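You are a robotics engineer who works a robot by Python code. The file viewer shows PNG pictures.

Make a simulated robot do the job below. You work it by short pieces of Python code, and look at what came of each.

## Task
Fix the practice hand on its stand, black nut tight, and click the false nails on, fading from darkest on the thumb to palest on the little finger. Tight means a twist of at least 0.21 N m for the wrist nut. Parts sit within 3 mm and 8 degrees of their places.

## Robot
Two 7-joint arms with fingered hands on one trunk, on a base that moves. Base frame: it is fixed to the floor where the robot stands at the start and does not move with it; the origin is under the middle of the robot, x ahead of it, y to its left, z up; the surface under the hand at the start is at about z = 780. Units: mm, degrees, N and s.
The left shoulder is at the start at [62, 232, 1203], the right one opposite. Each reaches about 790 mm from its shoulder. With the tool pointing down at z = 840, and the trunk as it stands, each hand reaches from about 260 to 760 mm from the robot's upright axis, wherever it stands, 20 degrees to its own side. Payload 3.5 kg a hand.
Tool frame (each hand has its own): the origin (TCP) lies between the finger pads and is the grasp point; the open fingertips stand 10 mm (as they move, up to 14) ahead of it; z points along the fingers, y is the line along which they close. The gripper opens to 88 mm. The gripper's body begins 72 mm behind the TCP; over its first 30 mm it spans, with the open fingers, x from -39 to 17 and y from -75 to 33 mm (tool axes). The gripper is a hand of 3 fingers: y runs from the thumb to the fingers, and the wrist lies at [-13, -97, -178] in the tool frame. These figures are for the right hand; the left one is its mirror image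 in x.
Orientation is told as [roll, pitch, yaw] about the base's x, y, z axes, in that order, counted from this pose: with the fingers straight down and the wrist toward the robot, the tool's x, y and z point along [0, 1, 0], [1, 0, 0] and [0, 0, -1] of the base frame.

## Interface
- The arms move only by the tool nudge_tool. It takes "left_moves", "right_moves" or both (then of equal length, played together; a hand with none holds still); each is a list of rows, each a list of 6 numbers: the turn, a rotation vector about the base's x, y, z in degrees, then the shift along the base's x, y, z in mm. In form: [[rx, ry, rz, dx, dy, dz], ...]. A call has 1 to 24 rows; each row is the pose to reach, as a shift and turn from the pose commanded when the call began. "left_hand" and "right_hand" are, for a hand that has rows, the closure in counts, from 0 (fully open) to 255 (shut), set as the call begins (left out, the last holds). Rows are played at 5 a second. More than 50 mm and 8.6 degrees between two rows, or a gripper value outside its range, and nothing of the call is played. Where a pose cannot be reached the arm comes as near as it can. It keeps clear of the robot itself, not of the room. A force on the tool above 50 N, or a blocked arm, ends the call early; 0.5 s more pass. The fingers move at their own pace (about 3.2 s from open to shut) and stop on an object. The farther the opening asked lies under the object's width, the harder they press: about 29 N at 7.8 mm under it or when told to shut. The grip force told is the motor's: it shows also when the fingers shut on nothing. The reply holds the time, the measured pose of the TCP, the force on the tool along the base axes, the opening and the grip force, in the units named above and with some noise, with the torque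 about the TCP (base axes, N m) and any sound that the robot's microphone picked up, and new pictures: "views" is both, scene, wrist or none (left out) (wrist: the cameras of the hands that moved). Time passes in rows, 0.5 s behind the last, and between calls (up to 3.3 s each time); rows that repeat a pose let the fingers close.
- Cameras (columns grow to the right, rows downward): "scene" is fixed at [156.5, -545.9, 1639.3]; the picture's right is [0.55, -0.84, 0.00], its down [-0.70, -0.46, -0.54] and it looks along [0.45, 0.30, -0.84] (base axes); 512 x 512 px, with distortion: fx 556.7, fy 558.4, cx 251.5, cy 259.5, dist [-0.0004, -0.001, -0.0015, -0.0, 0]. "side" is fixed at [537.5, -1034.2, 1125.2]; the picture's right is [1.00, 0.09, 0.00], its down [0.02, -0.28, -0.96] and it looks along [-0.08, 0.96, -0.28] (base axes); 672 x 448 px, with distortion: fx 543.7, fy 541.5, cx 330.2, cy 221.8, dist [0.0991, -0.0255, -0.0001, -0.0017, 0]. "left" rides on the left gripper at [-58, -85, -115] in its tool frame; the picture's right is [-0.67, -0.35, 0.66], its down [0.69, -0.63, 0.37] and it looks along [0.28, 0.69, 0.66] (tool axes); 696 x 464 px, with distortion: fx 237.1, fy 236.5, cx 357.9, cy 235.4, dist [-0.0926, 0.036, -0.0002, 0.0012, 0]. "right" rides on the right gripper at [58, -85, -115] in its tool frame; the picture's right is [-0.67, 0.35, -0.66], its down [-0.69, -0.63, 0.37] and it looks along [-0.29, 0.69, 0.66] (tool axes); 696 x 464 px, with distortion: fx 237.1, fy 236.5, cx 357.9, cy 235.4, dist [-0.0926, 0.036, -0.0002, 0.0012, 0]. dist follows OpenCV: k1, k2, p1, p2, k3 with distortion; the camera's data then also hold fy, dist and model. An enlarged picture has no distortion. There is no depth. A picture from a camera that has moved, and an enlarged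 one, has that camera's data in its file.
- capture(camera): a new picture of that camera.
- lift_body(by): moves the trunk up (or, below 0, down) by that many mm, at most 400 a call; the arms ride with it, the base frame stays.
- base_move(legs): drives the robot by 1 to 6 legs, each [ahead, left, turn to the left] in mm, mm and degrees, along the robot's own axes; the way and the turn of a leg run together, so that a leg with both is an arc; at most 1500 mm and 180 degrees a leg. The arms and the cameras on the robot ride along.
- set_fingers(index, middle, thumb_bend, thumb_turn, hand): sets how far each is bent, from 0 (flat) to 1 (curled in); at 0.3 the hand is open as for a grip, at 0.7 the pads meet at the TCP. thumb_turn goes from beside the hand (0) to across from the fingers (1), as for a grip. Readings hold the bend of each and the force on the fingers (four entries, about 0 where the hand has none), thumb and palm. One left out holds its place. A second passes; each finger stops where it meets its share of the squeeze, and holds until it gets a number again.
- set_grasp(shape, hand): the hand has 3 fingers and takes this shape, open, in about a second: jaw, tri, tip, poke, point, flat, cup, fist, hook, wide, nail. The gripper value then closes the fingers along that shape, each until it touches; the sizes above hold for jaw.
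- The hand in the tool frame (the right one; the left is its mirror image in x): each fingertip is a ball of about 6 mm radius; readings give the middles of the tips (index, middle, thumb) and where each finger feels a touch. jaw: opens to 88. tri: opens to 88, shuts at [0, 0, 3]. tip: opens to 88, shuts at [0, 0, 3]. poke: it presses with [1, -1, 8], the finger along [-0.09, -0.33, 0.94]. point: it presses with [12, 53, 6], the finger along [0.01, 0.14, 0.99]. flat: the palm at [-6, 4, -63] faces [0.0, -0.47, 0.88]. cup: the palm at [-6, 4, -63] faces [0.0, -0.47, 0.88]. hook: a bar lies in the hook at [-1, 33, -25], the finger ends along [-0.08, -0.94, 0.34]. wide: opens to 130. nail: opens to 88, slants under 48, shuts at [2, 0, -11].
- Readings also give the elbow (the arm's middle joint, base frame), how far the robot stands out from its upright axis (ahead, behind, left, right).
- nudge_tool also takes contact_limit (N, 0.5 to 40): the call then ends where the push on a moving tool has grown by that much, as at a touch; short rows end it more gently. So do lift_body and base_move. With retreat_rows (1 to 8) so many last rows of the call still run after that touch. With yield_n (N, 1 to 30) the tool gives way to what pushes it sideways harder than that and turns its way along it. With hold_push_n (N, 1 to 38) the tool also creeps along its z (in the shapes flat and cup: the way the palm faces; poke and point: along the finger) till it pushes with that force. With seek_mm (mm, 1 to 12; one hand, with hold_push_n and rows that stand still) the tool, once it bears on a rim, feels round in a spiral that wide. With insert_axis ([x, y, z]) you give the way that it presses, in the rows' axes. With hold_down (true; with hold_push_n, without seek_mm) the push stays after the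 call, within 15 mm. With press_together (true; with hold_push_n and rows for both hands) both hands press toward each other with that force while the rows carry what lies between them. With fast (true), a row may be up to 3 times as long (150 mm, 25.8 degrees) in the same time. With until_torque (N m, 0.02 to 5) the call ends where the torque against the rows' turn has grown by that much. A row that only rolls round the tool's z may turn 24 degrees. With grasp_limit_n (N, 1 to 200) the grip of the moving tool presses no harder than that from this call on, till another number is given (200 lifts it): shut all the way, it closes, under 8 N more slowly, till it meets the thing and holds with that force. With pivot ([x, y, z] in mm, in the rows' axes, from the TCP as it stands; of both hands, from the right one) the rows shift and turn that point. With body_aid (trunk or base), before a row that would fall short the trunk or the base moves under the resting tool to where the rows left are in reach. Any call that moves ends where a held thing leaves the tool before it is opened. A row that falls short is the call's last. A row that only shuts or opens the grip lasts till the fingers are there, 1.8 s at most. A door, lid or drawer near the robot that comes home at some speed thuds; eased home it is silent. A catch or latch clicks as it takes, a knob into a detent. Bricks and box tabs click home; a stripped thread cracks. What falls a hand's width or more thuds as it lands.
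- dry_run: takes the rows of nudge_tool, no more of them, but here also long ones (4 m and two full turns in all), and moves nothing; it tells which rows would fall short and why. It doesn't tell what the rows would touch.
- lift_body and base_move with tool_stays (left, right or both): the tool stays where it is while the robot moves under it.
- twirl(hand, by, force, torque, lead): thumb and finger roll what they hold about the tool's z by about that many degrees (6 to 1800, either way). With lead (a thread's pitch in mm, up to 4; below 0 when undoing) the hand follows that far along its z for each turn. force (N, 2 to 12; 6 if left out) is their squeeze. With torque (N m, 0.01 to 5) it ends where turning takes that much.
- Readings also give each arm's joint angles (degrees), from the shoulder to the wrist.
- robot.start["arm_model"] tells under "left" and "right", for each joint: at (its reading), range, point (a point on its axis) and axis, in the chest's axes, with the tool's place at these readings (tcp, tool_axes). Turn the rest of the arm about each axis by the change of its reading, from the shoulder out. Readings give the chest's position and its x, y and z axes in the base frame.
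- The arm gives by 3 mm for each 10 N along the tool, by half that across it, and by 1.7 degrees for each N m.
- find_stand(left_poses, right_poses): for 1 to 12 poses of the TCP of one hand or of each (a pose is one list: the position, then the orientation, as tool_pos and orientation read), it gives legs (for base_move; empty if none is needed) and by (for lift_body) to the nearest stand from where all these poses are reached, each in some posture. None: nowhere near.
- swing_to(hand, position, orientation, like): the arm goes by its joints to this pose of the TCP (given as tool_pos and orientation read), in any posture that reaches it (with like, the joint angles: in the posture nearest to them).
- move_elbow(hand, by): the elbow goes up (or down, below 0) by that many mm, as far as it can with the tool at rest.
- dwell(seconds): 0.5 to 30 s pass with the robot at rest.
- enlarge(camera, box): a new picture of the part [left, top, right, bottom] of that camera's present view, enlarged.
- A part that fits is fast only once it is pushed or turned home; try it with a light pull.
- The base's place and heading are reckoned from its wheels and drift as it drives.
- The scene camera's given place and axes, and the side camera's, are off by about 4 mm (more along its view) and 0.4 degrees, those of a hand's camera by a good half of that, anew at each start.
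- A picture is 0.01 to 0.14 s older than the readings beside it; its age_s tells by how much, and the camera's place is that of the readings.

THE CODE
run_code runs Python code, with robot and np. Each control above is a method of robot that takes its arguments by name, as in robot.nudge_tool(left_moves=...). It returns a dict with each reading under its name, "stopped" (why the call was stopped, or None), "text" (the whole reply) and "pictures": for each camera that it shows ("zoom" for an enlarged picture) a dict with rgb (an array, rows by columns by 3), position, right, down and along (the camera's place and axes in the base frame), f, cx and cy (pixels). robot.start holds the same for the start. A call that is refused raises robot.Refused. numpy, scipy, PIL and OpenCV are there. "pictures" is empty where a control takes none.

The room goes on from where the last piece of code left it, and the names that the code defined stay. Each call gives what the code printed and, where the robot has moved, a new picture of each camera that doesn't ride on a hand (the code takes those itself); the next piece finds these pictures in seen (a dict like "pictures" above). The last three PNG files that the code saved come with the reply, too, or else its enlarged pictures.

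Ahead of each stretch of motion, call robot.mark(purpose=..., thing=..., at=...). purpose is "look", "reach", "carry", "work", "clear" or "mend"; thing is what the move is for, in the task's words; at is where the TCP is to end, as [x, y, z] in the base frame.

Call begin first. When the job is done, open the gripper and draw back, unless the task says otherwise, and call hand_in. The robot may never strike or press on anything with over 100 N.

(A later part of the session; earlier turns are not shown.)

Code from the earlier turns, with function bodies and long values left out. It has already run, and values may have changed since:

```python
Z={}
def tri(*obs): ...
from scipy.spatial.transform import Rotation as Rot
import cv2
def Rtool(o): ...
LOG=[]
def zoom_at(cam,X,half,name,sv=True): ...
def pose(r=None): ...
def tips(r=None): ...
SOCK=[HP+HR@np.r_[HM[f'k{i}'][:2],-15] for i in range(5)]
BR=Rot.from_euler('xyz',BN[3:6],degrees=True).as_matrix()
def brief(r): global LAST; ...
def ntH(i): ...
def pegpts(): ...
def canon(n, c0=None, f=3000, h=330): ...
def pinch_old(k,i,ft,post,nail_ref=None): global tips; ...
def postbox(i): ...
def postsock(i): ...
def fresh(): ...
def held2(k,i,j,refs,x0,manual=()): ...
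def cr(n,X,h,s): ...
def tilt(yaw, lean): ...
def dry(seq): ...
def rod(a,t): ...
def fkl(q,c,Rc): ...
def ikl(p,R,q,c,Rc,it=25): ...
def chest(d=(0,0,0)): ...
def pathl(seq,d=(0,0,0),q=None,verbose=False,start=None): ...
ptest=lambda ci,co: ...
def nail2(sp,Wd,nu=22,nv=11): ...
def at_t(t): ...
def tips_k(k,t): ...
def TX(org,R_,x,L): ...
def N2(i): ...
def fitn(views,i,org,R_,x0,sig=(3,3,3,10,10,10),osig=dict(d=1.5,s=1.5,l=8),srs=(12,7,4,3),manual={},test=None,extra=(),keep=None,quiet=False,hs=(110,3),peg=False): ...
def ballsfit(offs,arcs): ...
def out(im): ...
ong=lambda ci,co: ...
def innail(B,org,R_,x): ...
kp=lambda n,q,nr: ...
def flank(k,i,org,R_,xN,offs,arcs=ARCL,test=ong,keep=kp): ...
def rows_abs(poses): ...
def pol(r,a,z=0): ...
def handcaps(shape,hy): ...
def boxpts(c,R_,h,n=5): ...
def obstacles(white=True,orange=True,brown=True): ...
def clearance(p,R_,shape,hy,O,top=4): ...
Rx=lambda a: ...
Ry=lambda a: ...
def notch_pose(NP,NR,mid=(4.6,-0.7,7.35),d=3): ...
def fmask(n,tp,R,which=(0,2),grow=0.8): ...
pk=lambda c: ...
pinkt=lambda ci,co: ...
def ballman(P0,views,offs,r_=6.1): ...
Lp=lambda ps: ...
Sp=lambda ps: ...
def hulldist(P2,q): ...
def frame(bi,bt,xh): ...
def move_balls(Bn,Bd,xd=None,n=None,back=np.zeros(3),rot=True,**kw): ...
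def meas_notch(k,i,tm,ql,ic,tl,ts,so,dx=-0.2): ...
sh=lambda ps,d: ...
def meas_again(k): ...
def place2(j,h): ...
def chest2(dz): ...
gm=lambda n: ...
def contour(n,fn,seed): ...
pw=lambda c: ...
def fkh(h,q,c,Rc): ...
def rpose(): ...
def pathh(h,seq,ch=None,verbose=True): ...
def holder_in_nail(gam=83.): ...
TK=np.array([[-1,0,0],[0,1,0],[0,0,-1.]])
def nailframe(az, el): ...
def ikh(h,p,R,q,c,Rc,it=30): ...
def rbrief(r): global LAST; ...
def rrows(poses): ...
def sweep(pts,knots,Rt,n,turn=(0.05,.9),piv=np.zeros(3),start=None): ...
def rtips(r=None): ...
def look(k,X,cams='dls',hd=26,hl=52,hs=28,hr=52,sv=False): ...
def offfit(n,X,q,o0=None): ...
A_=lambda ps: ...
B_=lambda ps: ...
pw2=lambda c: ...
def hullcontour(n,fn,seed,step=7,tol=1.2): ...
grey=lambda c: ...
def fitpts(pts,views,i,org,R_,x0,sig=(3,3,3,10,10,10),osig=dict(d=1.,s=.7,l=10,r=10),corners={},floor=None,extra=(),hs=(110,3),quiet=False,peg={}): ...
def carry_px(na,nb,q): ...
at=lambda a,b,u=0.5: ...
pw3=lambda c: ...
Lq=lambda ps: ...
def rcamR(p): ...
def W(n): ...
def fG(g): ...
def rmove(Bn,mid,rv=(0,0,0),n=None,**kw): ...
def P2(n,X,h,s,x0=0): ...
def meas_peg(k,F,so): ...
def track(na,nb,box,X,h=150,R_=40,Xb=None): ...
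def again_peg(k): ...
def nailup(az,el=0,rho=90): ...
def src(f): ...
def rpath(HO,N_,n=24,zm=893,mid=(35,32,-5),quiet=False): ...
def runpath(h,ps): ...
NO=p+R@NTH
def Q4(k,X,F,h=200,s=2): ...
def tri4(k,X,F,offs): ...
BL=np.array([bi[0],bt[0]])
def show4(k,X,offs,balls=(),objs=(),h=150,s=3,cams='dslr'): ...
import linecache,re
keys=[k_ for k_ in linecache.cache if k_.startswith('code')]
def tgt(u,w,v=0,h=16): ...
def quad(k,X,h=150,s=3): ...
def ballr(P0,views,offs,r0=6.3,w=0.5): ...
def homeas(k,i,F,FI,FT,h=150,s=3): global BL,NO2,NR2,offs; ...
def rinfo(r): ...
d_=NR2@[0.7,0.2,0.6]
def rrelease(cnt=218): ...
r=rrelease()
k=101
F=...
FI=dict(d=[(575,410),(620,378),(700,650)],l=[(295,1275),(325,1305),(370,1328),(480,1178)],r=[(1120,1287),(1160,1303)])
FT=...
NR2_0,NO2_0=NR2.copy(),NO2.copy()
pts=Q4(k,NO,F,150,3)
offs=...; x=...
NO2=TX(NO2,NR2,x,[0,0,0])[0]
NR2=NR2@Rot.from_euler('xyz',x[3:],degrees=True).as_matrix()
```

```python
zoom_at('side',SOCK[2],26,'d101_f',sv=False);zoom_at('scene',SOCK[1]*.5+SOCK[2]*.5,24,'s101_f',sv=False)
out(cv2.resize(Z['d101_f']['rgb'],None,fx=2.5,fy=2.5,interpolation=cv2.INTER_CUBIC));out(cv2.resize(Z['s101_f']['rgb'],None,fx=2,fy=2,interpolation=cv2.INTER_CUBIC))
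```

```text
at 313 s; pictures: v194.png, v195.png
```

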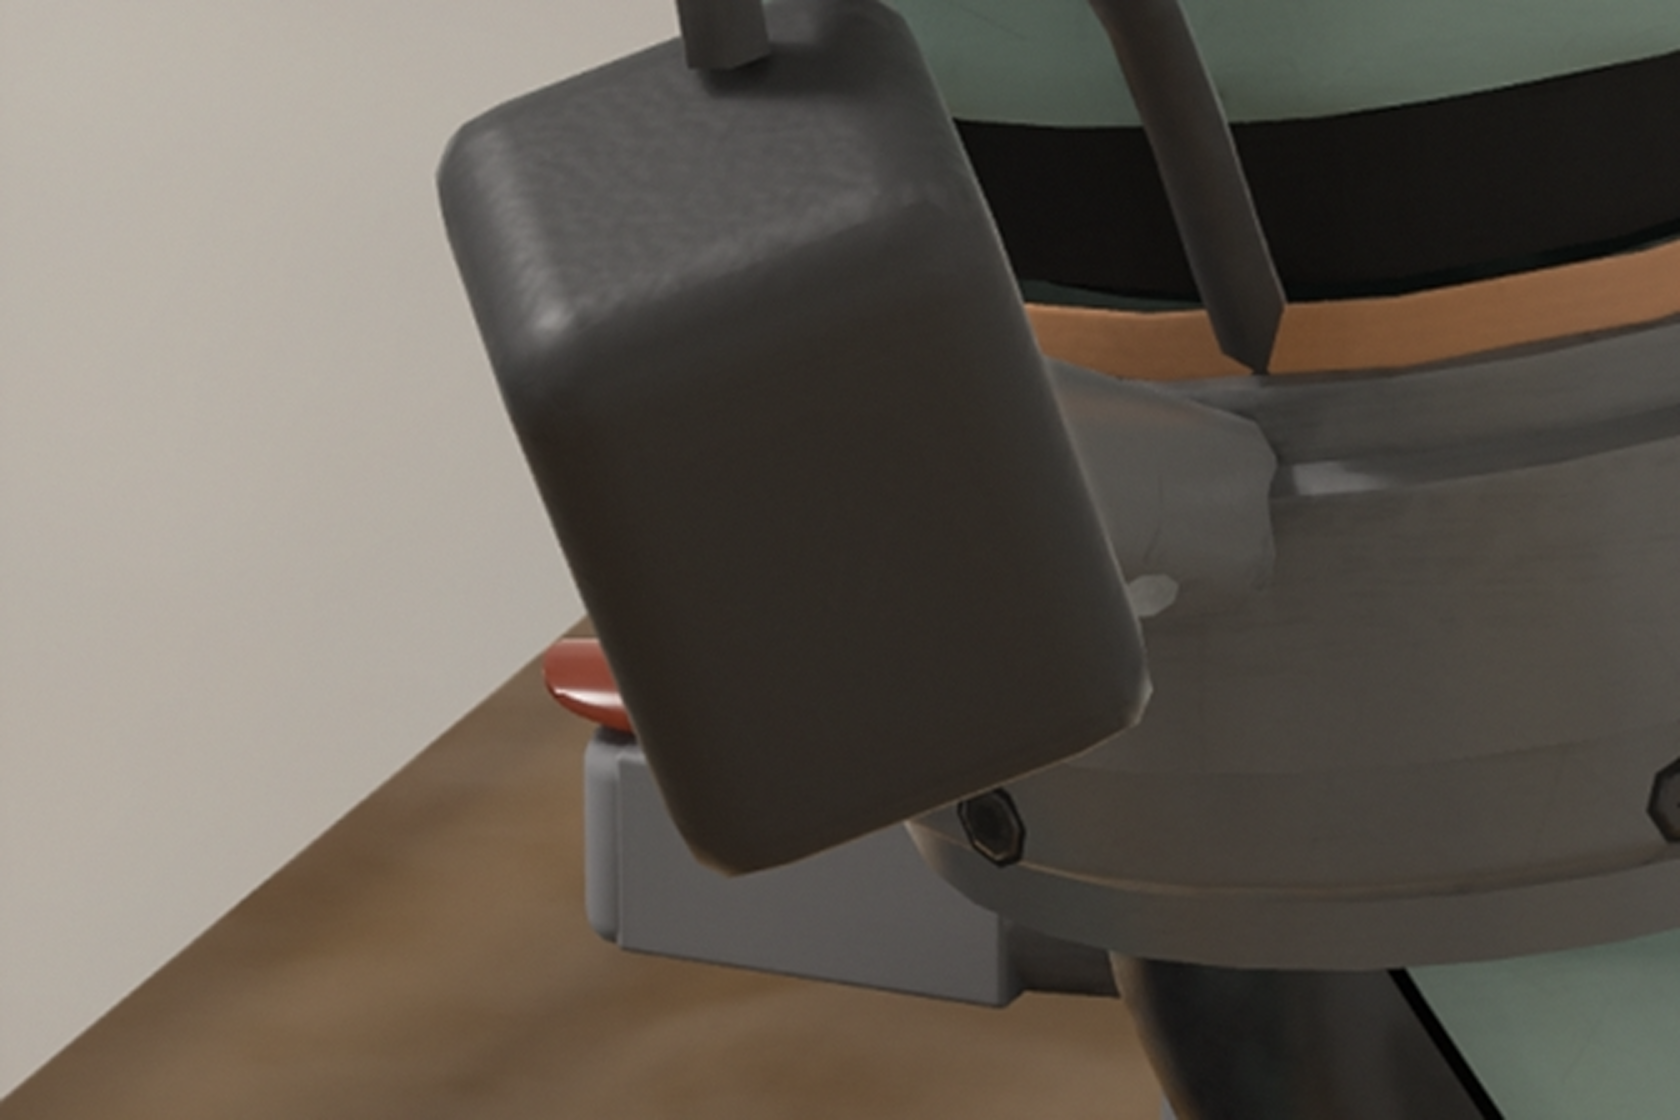

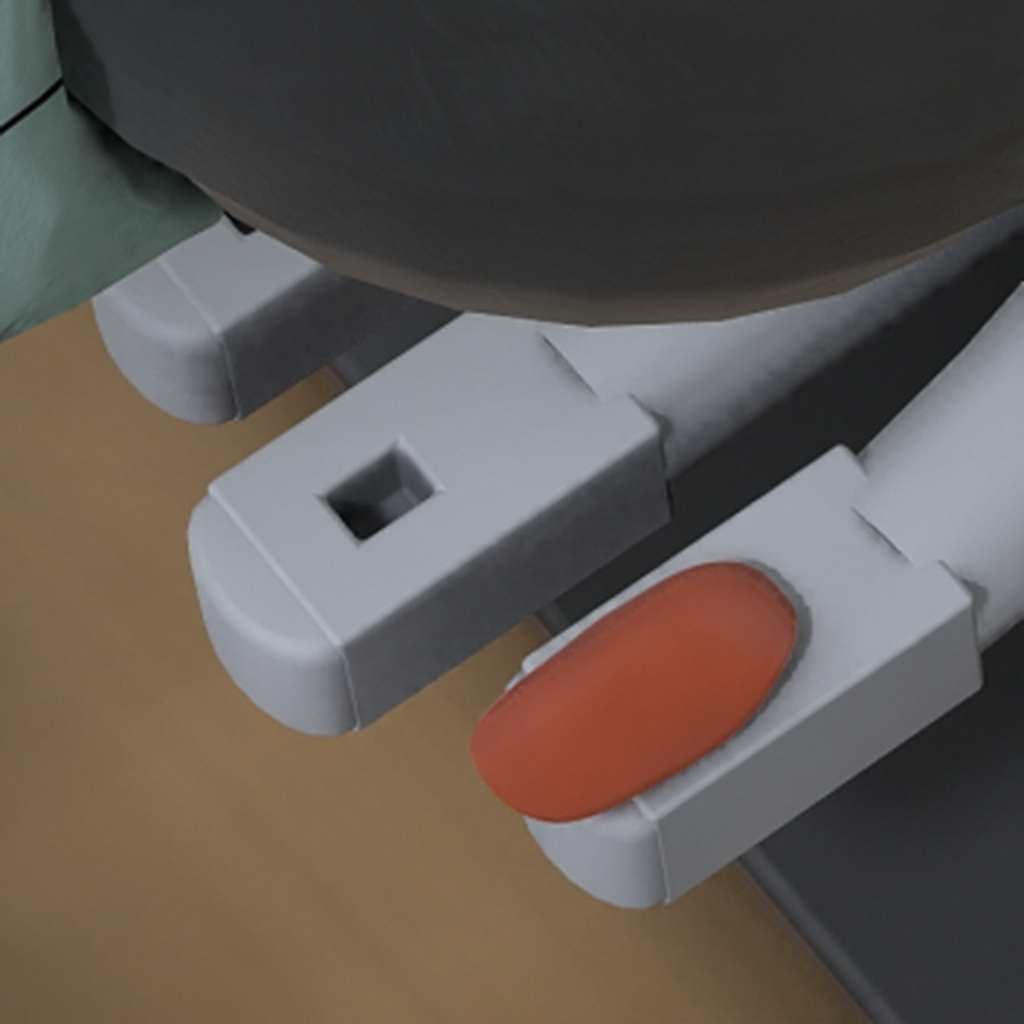

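```python
p,R=pose();LNR=R.T@NR2;LNT=(NO2-p)@R   # nail in left tool
def KR(beta):
    z=np.array([-np.sin(np.radians(beta)),np.cos(np.radians(beta)),0]);y=np.array([0,0,1.]);return np.c_[np.cross(y,z),y,z]
def lin(p0,R0_,p1,R1,n=10):
    rv=Rot.from_matrix(R1@R0_.T).as_rotvec();return [(p0+(p1-p0)*t,Rot.from_rotvec(rv*t).as_matrix()@R0_) for t in np.linspace(0,1,n+1)[1:]]
ang=lambda A,B:np.degrees(Rot.from_matrix(A@B.T).magnitude())
DS=np.array([537.5,-1034.2,1125.2]);SS=np.array([156.5,-545.9,1639.3]);un=lambda v:v/np.linalg.norm(v)
for yaw,pit,el,beta in [(-60,30,10,80),(-60,40,10,80),(-40,35,10,60),(-25,35,10,50),(-25,45,15,50),(-40,45,15,60),(-75,40,15,90),(-10,40,15,50)]:
    H=np.array([500,-550,872.]);N_=Rtool([0,pit,yaw])@TK;N_=Rot.from_rotvec(np.radians(el)*un(np.cross(N_[:,0],[0,0,1]))).as_matrix()@N_
    RL1=N_@LNR.T;RL2=N_@TK;RR=N_@KR(beta);pR=H+N_@[12,0,2.6]-RR@[0,0,3];pL1=H-RL1@LNT;pL2=H+N_@[0,0,7]
    print((yaw,pit,el,beta),'turnL',ang(RL1,R).round(),'turnR',ang(RR,rpose()[1]).round(),'side',un(DS-H)@N_,'scene',un(SS-H)@N_,'cams',[np.linalg.norm(pR+RR@[58,-85,-115]-a-b@[-58,-85,-115]).round() for a,b in((pL1,RL1),(pL2,RL2))],'rcam',(pR+RR@[58,-85,-115]).round())
    print('  R ',runpath('right',lin(*rpose(),pR,RR)));print('  L1',runpath('left',lin(p,R,pL1,RL1)));print('  L2',runpath('left',lin(p,R,pL1,RL1)+lin(pL1,RL1,pL2,RL2)))
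```

```text
(-60, 30, 10, 80) turnL 87.0 turnR 60.0 side [0.46 0.5  0.74] scene [ 0.5  -0.6   0.62] cams [np.float64(123.0), np.float64(213.0)] rcam [ 340. -517.  860.]
  R  err 0 minmg 17 endmg 28 zw 834 q [ 15.  39. -39. 116.  81.  41. -48.] elb [  51. -750.  851.] wr [ 293. -596.  834.]
  L1 err 0 minmg 30 endmg 39 zw 1016 q [ 78.  32. -69. 105.  48. -60.  67.] elb [ 476. -125. 1014.] wr [ 446. -411. 1016.]
  L2 err 0 minmg 30 endmg 34 zw 1016 q [ 97.  11. -70.  54. 120. -95.  45.] elb [ 453. -261. 1083.] wr [ 546. -533. 1075.]
(-60, 40, 10, 80) turnL 84.0 turnR 51.0 side [0.46 0.36 0.81] scene [ 0.5  -0.7   0.51] cams [np.float64(123.0), np.float64(213.0)] rcam [ 341. -512.  879.]
  R  err 0 minmg 17 endmg 25 zw 846 q [ 14.  36. -37. 119.  94.  41. -55.] elb [  45. -736.  841.] wr [ 289. -585.  846.]
  L1 err 0 minmg 30 endmg 45 zw 1039 q [ 78.  28. -63.  99.  65. -70.  56.] elb [ 473. -147. 1009.] wr [ 463. -433. 1039.]
  L2 err 0 minmg 20 endmg 20 zw 1039 q [ 100.   -3.  -62.   27.  122. -112.   40.] elb [ 410. -322. 1082.] wr [ 564. -565. 1071.]
(-40, 35, 10, 60) turnL 69.0 turnR 63.0 side [0.7  0.31 0.64] scene [ 0.41 -0.75  0.52] cams [np.float64(97.0), np.float64(208.0)] rcam [ 341. -527.  882.]
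  R  err 0 minmg 17 endmg 22 zw 864 q [ 18.  45. -39. 122. 110.  37. -71.] elb [  60. -776.  873.] wr [ 294. -610.  871.]
  L1 err 0 minmg 29 endmg 40 zw 1028 q [ 83.  27. -72. 104.  52. -84.  95.] elb [ 477. -164. 1030.] wr [ 413. -445. 1028.]
  L2 err 0 minmg 29 endmg 33 zw 1028 q [  94.   10.  -64.   53.  116. -103.   67.] elb [ 452. -261. 1068.] wr [ 552. -530. 1074.]
(-25, 35, 10, 50) turnL 58.0 turnR 72.0 side [0.84 0.17 0.51] scene [ 0.32 -0.8   0.5 ] cams [np.float64(91.0), np.float64(208.0)] rcam [ 341. -546.  885.]
  R  err 0 minmg 17 endmg 22 zw 868 q [ 22.  52. -40. 122. 117.  30. -69.] elb [  72. -803.  901.] wr [ 305. -634.  884.]
  L1 err 0 minmg 29 endmg 42 zw 1028 q [  88.   22.  -76.  102.   58. -100.  117.] elb [ 473. -196. 1044.] wr [ 389. -471. 1028.]
  L2 err 0 minmg 29 endmg 36 zw 1028 q [  91.   13.  -61.   60.  111. -103.   86.] elb [ 458. -244. 1058.] wr [ 545. -517. 1074.]
(-25, 45, 15, 50) turnL 53.0 turnR 70.0 side [0.87 0.13 0.48] scene [ 0.4  -0.86  0.33] cams [np.float64(91.0), np.float64(208.0)] rcam [ 346. -540.  915.]
  R  err 0 minmg 16 endmg 17 zw 883 q [ 34.  60. -49. 127. 139.  44. -84.] elb [ 107. -830.  949.] wr [ 307. -627.  921.]
  L1 err 0 minmg 29 endmg 45 zw 1045 q [ 84.  23. -69.  99.  65. -94. 106.] elb [ 473. -183. 1031.] wr [ 424. -466. 1045.]
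  L2 err 0 minmg 29 endmg 31 zw 1045 q [  91.    8.  -56.   45.  119. -109.   76.] elb [ 446. -267. 1053.] wr [ 583. -519. 1061.]
(-40, 45, 15, 60) turnL 65.0 turnR 59.0 side [0.73 0.24 0.64] scene [ 0.49 -0.8   0.35] cams [np.float64(97.0), np.float64(208.0)] rcam [ 346. -522.  912.]
  R  err 0 minmg 16 endmg 16 zw 883 q [ 25.  50. -43. 128. 132.  50. -87.] elb [  85. -798.  898.] wr [ 295. -603.  907.]
  L1 err 0 minmg 29 endmg 45 zw 1045 q [ 80.  25. -64.  99.  65. -82.  83.] elb [ 473. -164. 1016.] wr [ 448. -449. 1045.]
  L2 err 0 minmg 23 endmg 23 zw 1045 q [  97.   -0.  -56.   27.  122. -113.   56.] elb [ 420. -309. 1071.] wr [ 589. -541. 1061.]
(-75, 40, 15, 90) turnL 97.0 turnR 46.0 side [0.28 0.41 0.87] scene [ 0.62 -0.59  0.53] cams [np.float64(140.0), np.float64(218.0)] rcam [ 347. -490.  881.]
  R  err 0 minmg 17 endmg 25 zw 844 q [ 12.  30. -38. 119.  90.  49. -62.] elb [  44. -707.  824.] wr [ 287. -554.  844.]
  L1 err 0 minmg 30 endmg 49 zw 1036 q [ 72.  26. -53.  92.  83. -66.  25.] elb [ 463. -145.  983.] wr [ 509. -424. 1036.]
  L2 err 8 minmg 9 endmg 9 zw 1036 q [ 104.   -9.  -65.   11.  130. -114.   18.] elb [ 383. -349. 1090.] wr [ 568. -568. 1068.]
(-10, 40, 15, 50) turnL 45.0 turnR 82.0 side [0.95 0.03 0.31] scene [ 0.3  -0.86  0.4 ] cams [np.float64(91.0), np.float64(208.0)] rcam [ 347. -583.  903.]
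  R  err 0 minmg 16 endmg 26 zw 873 q [ 31.  61. -42. 118. 126.  11. -57.] elb [  95. -833.  949.] wr [ 333. -677.  909.]
  L1 err 0 minmg 29 endmg 39 zw 1036 q [  89.   19.  -75.   98.   67. -110.  133.] elb [ 468. -212. 1045.] wr [ 389. -488. 1036.]
  L2 err 0 minmg 29 endmg 38 zw 1036 q [  86.   15.  -56.   64.  110. -103.   98.] elb [ 462. -224. 1036.] wr [ 555. -494. 1066.]
at 313 s; pictures: none, as the robot has not moved
```

```python
for nm,F_ in(('idx disc +u',dict(d=(935,470),l=(303,1000))),('idx disc -u',dict(s=(1378,120),r=(908,1160))),('thumb disc +u',dict(d=(314,65),l=(480,1465)))):
    X_,e=tri4_=tri(*[(W(n),*(q[0]-offs[n])) for n,q in Q4(k,NO,{c:[p_] for c,p_ in F_.items()},150,3).items()]);print(nm,(X_-NO2)@NR2,(X_-pose()[0])@pose()[1],e)
L=N2(3)
for u in range(-8,19,2):
    m=np.abs(L[:,0]-u)<0.6;print(u,L[m,1].max().round(1),L[m,2].min().round(1),L[m,2].max().round(1)) if m.any() else 0
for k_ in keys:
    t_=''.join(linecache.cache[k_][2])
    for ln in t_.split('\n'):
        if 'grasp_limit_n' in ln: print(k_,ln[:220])
```

```text
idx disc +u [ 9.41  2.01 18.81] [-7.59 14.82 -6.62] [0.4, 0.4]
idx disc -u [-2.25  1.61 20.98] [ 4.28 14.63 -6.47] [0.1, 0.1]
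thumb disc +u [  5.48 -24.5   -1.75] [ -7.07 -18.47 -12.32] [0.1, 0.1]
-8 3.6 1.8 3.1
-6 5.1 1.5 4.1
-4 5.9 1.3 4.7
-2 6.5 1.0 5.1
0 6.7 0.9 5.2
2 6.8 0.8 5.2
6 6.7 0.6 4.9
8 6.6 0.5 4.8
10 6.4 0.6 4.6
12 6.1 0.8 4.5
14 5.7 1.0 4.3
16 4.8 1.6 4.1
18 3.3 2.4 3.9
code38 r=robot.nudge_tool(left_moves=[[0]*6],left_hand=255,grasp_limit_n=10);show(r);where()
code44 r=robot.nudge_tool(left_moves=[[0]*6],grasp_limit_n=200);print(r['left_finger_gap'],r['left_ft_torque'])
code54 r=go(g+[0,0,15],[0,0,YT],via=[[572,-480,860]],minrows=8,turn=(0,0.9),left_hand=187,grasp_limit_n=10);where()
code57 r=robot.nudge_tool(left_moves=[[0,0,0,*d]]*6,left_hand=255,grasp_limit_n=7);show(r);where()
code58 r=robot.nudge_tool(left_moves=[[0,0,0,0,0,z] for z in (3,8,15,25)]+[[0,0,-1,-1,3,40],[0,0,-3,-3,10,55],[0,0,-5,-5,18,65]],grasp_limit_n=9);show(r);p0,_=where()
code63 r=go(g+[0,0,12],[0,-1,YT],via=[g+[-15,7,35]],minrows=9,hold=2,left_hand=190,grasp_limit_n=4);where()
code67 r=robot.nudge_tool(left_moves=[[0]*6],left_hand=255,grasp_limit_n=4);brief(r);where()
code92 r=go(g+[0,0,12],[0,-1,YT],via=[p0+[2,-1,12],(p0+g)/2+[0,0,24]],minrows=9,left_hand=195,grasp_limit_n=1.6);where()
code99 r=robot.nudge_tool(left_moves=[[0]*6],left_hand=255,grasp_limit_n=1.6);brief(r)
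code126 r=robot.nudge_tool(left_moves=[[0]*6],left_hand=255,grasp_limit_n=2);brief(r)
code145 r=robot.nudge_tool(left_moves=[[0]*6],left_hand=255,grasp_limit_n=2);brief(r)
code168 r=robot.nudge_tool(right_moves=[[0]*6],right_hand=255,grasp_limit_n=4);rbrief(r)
at 313 s; pictures: none, as the robot has not moved
```

```python
def station2(yaw,pit,el): 
    N_=Rtool([0,pit,yaw])@TK;return Rot.from_rotvec(np.radians(el)*un(np.cross(N_[:,0],[0,0,1]))).as_matrix()@N_
def ease(p0,R0_,p1,R1,n,piv=np.zeros(3)):
    rv=Rot.from_matrix(R1@R0_.T).as_rotvec();a,b=p0+R0_@piv,p1+R1@piv;res=[]
    for t in np.linspace(0,1,n+1)[1:]:
        e=.3*t+.7*(3*t*t-2*t**3);R_=Rot.from_rotvec(rv*e).as_matrix()@R0_;res.append((a+(b-a)*e-R_@piv,R_))
    return res
H=np.array([505,-545,866.]);N_=station2(-42,28,18);RL1=N_@LNR.T;RL2=N_@TK;RR=N_@KR(66);pR=H+N_@[13.7,0,2.6]-RR@[0,0,3+20];pL1=H-RL1@LNT
pl=ease(*pose(),pL1,RL1,15);pr=ease(*rpose(),pR,RR,15)
print('side',un(DS-H)@N_,'scene',un(SS-H)@N_);print(runpath('right',pr));print(runpath('left',pl));print(runpath('left',pl+lin(pL1,RL1,H+N_@[0,0,7],RL2)))
print([round(min(np.linalg.norm(a+A@(LNT+LNR@[18,0,3])-b-B@[0,y,3]) for y in(-10,10))) for (a,A),(b,B) in zip(pl,pr)],[round(np.linalg.norm(a+A@[-58,-85,-115]-b-B@[58,-85,-115])) for (a,A),(b,B) in zip(pl,pr)])
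tx=robot.dry_run(left_moves=rows_abs(pl),right_moves=rrows(pr))['text'];print(tx);assert tx.startswith('every')
robot.mark(purpose='mend',thing='pink false nail',at=pR.round(1).tolist())
r=robot.nudge_tool(left_moves=rows_abs(pl),right_moves=rrows(pr),right_hand=231);brief(r);rbrief(r)
p,R=pose();NO2=p+R@LNT;NR2=R@LNR;NO=NO2+NR2@[8,0,3]
k=102;look(k,NO,'dlsr',hd=30,hs=32,hl=56,hr=52);quad(k,NO)
```

```text
side [0.73 0.44 0.52] scene [ 0.54 -0.64  0.55]
err 0 minmg 16 endmg 20 zw 866 q [ 18.  51. -39. 124. 110.  32. -70.] elb [  55. -797.  894.] wr [ 287. -629.  881.]
err 0 minmg 28 endmg 36 zw 1000 q [ 78.  31. -74. 108.  38. -73. 100.] elb [ 475. -131. 1013.] wr [ 419. -413. 1000.]
err 0 minmg 28 endmg 43 zw 1000 q [ 92.  20. -68.  65. 114. -86.  61.] elb [ 471. -215. 1065.] wr [ 557. -489. 1061.]
[52, 50, 47, 44, 41, 37, 33, 30, 26, 24, 22, 20, 19, 19, 19] [197, 192, 186, 178, 168, 157, 145, 134, 123, 115, 109, 106, 106, 107, 109]
every row is in reach
left fingertips at the last pose, as now bent (base frame): [[512.0, -550.0, 872.0], [503.0, -522.0, 912.0], [501.0, -539.0, 868.0]]
right fingertips at the last pose, as now bent (base frame): [[490.0, -563.0, 890.0], [449.0, -584.0, 894.0], [475.0, -560.0, 869.0]]
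t: 316.2 | tool_pos: [506.5, -543.6, 871.7] | orientation: [-7.2, -20.9, -42.9] | wrist_force: [0.7, 0.6, -0.3] | ft_torque: [0.02, 0.01, 0.02] | finger_gap: 8.1 | gripper_force: 3.4 | finger forces: [1.8, 0.0, 0.1, 0.0, 2.3, 0.0] | fingertips: [[-0.6, 7.0, 3.9], [7.6, -3.0, -44.7], [0.8, -9.0, 2.3]] | touch: [[-1.7, 3.3, 3.8], -, [-1.2, -4.7, 3.3]] | joint angles: [76.8, 31.1, -71.4, 108.8, 38.4, -74.5, 98.3] | right joints allow a turn about the tool's z of: [250.0, -20.0]
t: 316.2 | tool_pos: [480.6, -562.7, 881.1] | orientation: [30.7, -56.9, -11.5] | wrist_force: [-0.3, 0.0, 1.1] | ft_torque: [0.0, 0.0, 0.0] | finger_gap: 6.6 | gripper_force: 0.1 | finger forces: [0.1, 0.1, 0.0, 0.0, 0.0, 0.1] | fingertips: [[0.2, 9.9, 4.8], [-7.8, -3.8, -38.0], [0.0, -11.0, 2.6]] | joint angles: [18.6, 50.7, -38.8, 124.6, 111.5, 32.4, -72.3] | elbow: [53.9, -798.1, 892.7]
at 316 s; pictures: scene, side, v196.png
```

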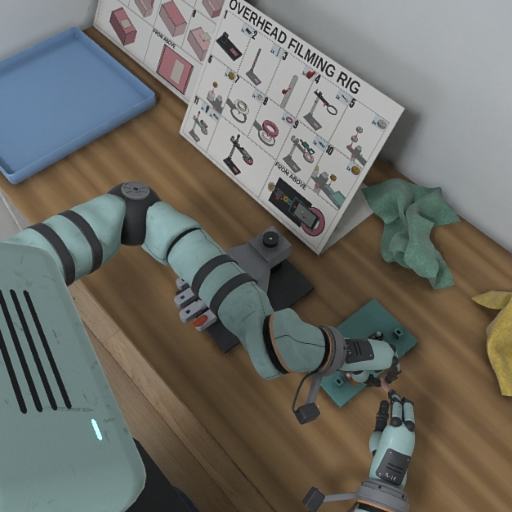

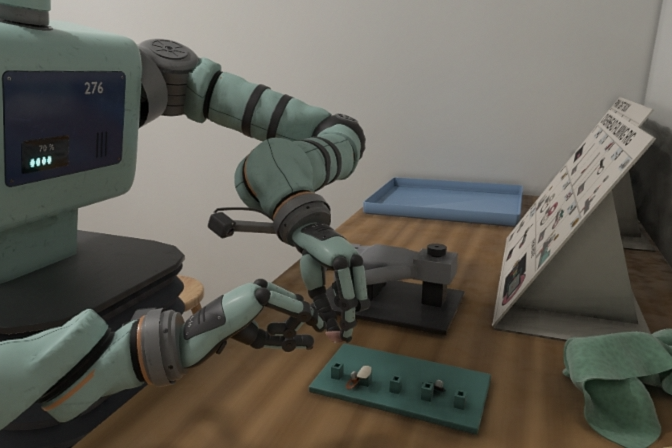

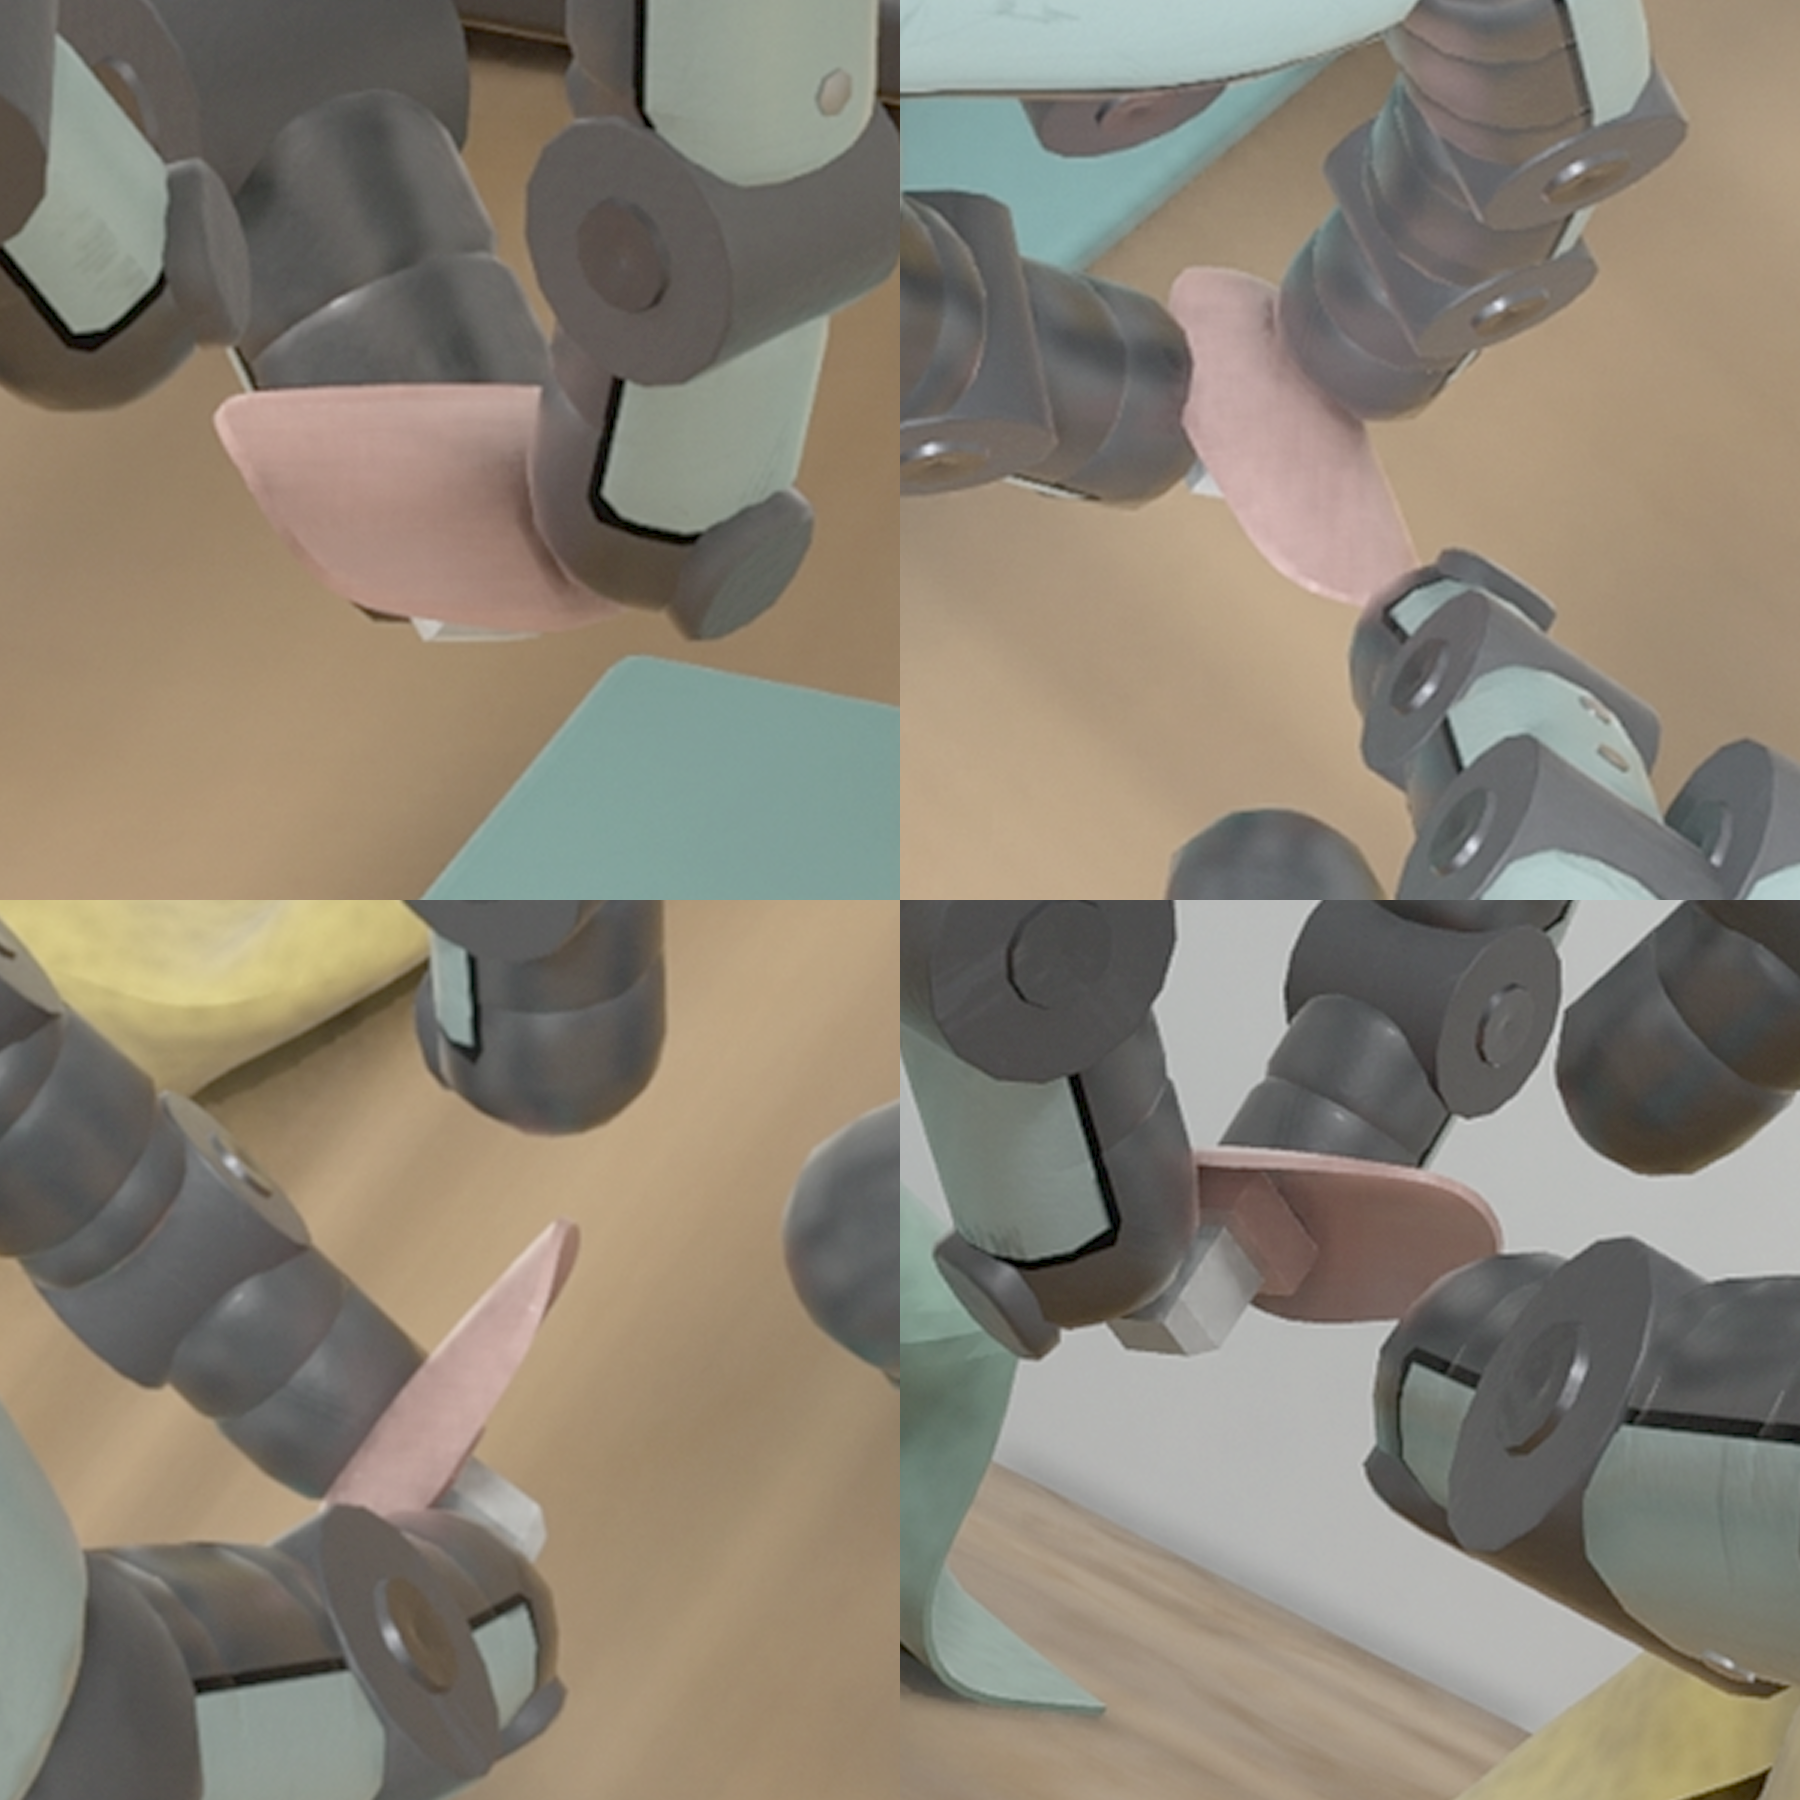

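```python
OFF0={'d':(-.8,2.1),'s':(-1.5,0.5),'l':(5,5),'r':(-36,-49)}
def homeas(k,i,F,FI,FT,h=150,s=3,hand='left',PF={},sig=(3,3,3,8,8,8),show=True):
    global NO2,NR2,offs,BL,BR
    pts=Q4(k,NO,F,h,s);x,_,offs=fitpts(pts,{n:np.array(OFF0[n[0]],float) for n in pts},i,NO2,NR2,[0]*6,sig,{'d':1.5,'s':1.5,'l':10,'r':15},quiet=True,peg=Q4(k,NO,PF,h,s))
    NO2=TX(NO2,NR2,x,[0,0,0])[0];NR2=NR2@Rot.from_euler('xyz',x[3:],degrees=True).as_matrix();tp=tips() if hand=='left' else rtips();B=[]
    if FI:
        bi=ballr(tp[0],Q4(k,NO,FI,h,s),offs,5.75,1.5);bt=ballr(tp[2],Q4(k,NO,FT,h,s),offs,6.4,1.5);B=np.array([bi[0],bt[0]]);print(bi[1:],bt[1:],'\nballs in nail',(B-NO2)@NR2,'\nread',(tp[[0,2]]-NO2)@NR2)
        p,R=pose() if hand=='left' else rpose();print('balls in tool',(B-p)@R)
        if hand=='left': BL=B
        else: BR=B
    p,R=pose();print('nail in left tool',(NO2-p)@R,np.degrees(Rot.from_matrix(TK@R.T@NR2).as_rotvec()))
    p,R=rpose();print('nail in right tool',(NO2-p)@R,np.degrees(Rot.from_matrix(KR(66)@R.T@NR2).as_rotvec()))
    if show: show4(k,NO,offs,B,[NO2+N2(i)@NR2.T,NO2+pegpts()@NR2.T],h,s,cams=''.join(F))
F=dict(d=[(215,415),(228,397),(300,387),(400,383),(500,385),(250,485),(290,545),(340,592),(420,618),(540,632),(600,622)],
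s=[(1200,266),(1175,280),(1168,305),(1250,275),(1275,290),(1370,440),(1400,510),(1418,560),(1350,604),(1300,588),(1255,548),(1220,495),(1190,435)],
l=[(565,1220),(579,1235),(572,1270),(545,1320),(490,1410),(325,1500),(370,1430),(430,1355),(490,1285),(540,1238)],
r=[(1240,1146),(1330,1155),(1420,1167),(1465,1185),(1495,1220),(1502,1245),(1390,1320),(1330,1322),(1280,1316)])
PF=dict(r=[(1110,1320),(1128,1348),(1188,1355),(1215,1350),(1262,1282)],l=[(537,1506),(546,1535),(535,1560),(480,1463)],d=[(422,641),(500,640)])
FI=dict(d=[(20,395),(75,410),(130,400),(175,372)],s=[(1350,660),(1360,615),(1395,582)],l=[(460,1105),(510,1130),(570,1136),(625,1105),(660,1055)],r=[(1560,1020),(1558,1075),(1580,1130),(1625,1170),(1690,1173),(1750,1145)])
FT=dict(s=[(1168,885),(1185,845),(1240,812),(1290,810),(1345,835),(1378,880)],l=[(890,1102),(830,1135),(790,1200),(785,1255),(805,1305),(860,1355)],r=[(1380,1350),(1410,1305),(1460,1265),(1510,1252),(1555,1257)])
homeas(k,3,F,FI,FT,hand='right',PF=PF)
```

```text
nail [ 0.4   0.23 -1.17 -0.58  1.08 -6.31] peg tip [ 0.29  0.18 -7.17] cost 24.8 {'d102_n': [-0.6, 2.5], 's102_n': [-2.3, 0.8], 'l102_n': [-4.5, 4.2], 'r102_n': [-1.1, -52.4]}
(np.float64(5.77), np.float64(0.3)) (np.float64(6.48), np.float64(0.67)) 
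balls in nail [[ 29.13  -4.09   9.82]
 [ 31.48  -4.79 -10.69]] 
read [[28.34 -3.74 11.79]
 [30.96 -4.04 -9.06]]
balls in tool [[  0.31   7.92   3.98]
 [  0.57 -12.63   1.9 ]]
nail in left tool [-2.78 -2.18  6.48] [-47.84 -13.41  -3.24]
nail in right tool [ 5.83 -1.28 33.08] [-0.5   1.31 -5.51]
at 316 s; pictures: v197.png
```

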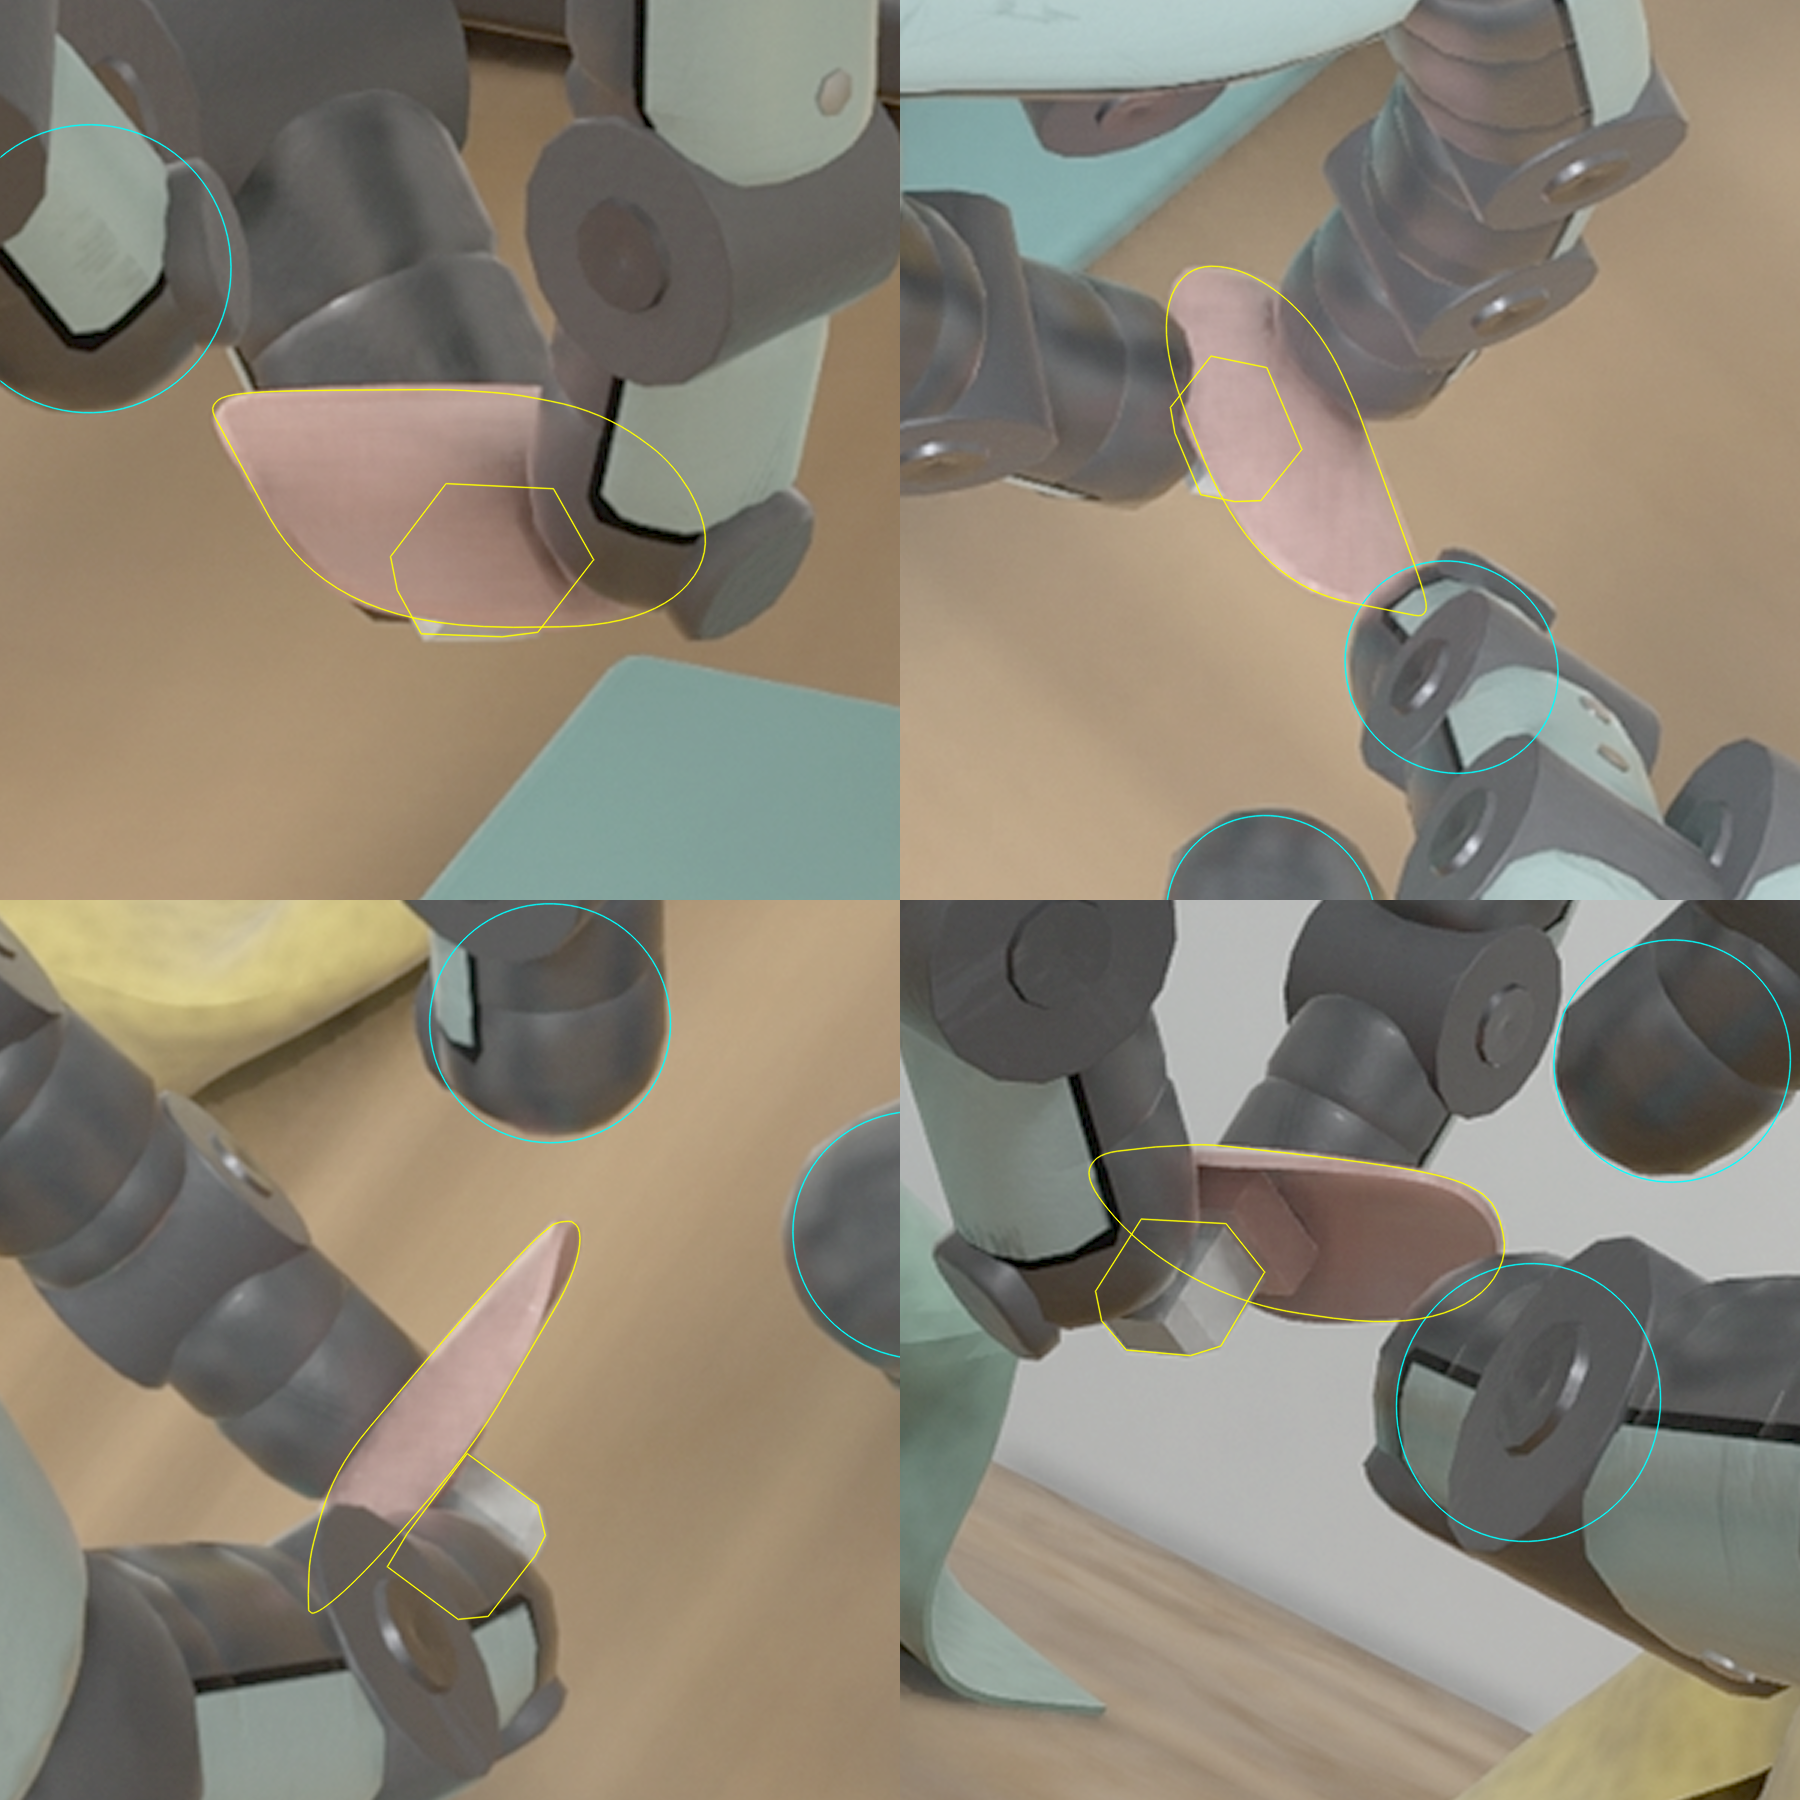

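```python
def rballs(Bn,Bd,n=5,early=None,rot=True,**kw):
    p,R=rpose();a,b=un(Bn[0]-Bn[1]),un(Bd[0]-Bd[1]);rv=np.cross(a,b) if rot else np.zeros(3);m0=Bn.mean(0);d=Bd.mean(0)-m0;rows=[]
    de=np.zeros(3) if early is None else early*(d@early)
    for t in np.arange(1,n+1)/n:
        e=.4*t+.6*(3*t*t-2*t**3);a_=min(1,e*2.4);rows.append(np.r_[np.degrees(rv)*a_,m0+(d-de)*e+de*a_+Rot.from_rotvec(rv*a_).as_matrix()@(p-m0)-p].round(3).tolist())
    print('turn',np.degrees(rv),'shift',d);r=robot.nudge_tool(right_moves=rows,**kw);rbrief(r);return r
inN=lambda L:NO2+np.array(L,float)@NR2.T
robot.mark(purpose='reach',thing='pink false nail',at=inN([16,-1,3]).round(1).tolist())
r=rballs(BR,inN([[13.2,0,12.55],[14.3,0,-8.05]]),early=NR2[:,2])
k=103;look(k,NO,'dlsr',hd=30,hs=32,hl=56,hr=52);quad(k,NO)
```

```text
turn [ 0.38 -3.89 -0.72] shift [15.14  6.68 -5.21]
t: 317.4 | tool_pos: [496.1, -556.3, 875.0] | orientation: [33.2, -60.6, -14.0] | wrist_force: [-1.0, 0.3, 0.0] | ft_torque: [0.02, -0.01, 0.0] | finger_gap: 6.6 | gripper_force: 0.0 | finger forces: [0.0, 0.0, 0.0, 0.0, 0.0, 0.0] | fingertips: [[0.2, 9.9, 4.8], [-7.8, -3.8, -38.0], [0.0, -11.0, 2.6]] | touch: [[2.2, 12.3, 10.8], -, -] | joint angles: [17.8, 43.8, -36.8, 119.1, 100.2, 28.2, -64.2] | elbow: [56.8, -771.3, 868.3]
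at 317 s; pictures: scene, side, v198.png
```

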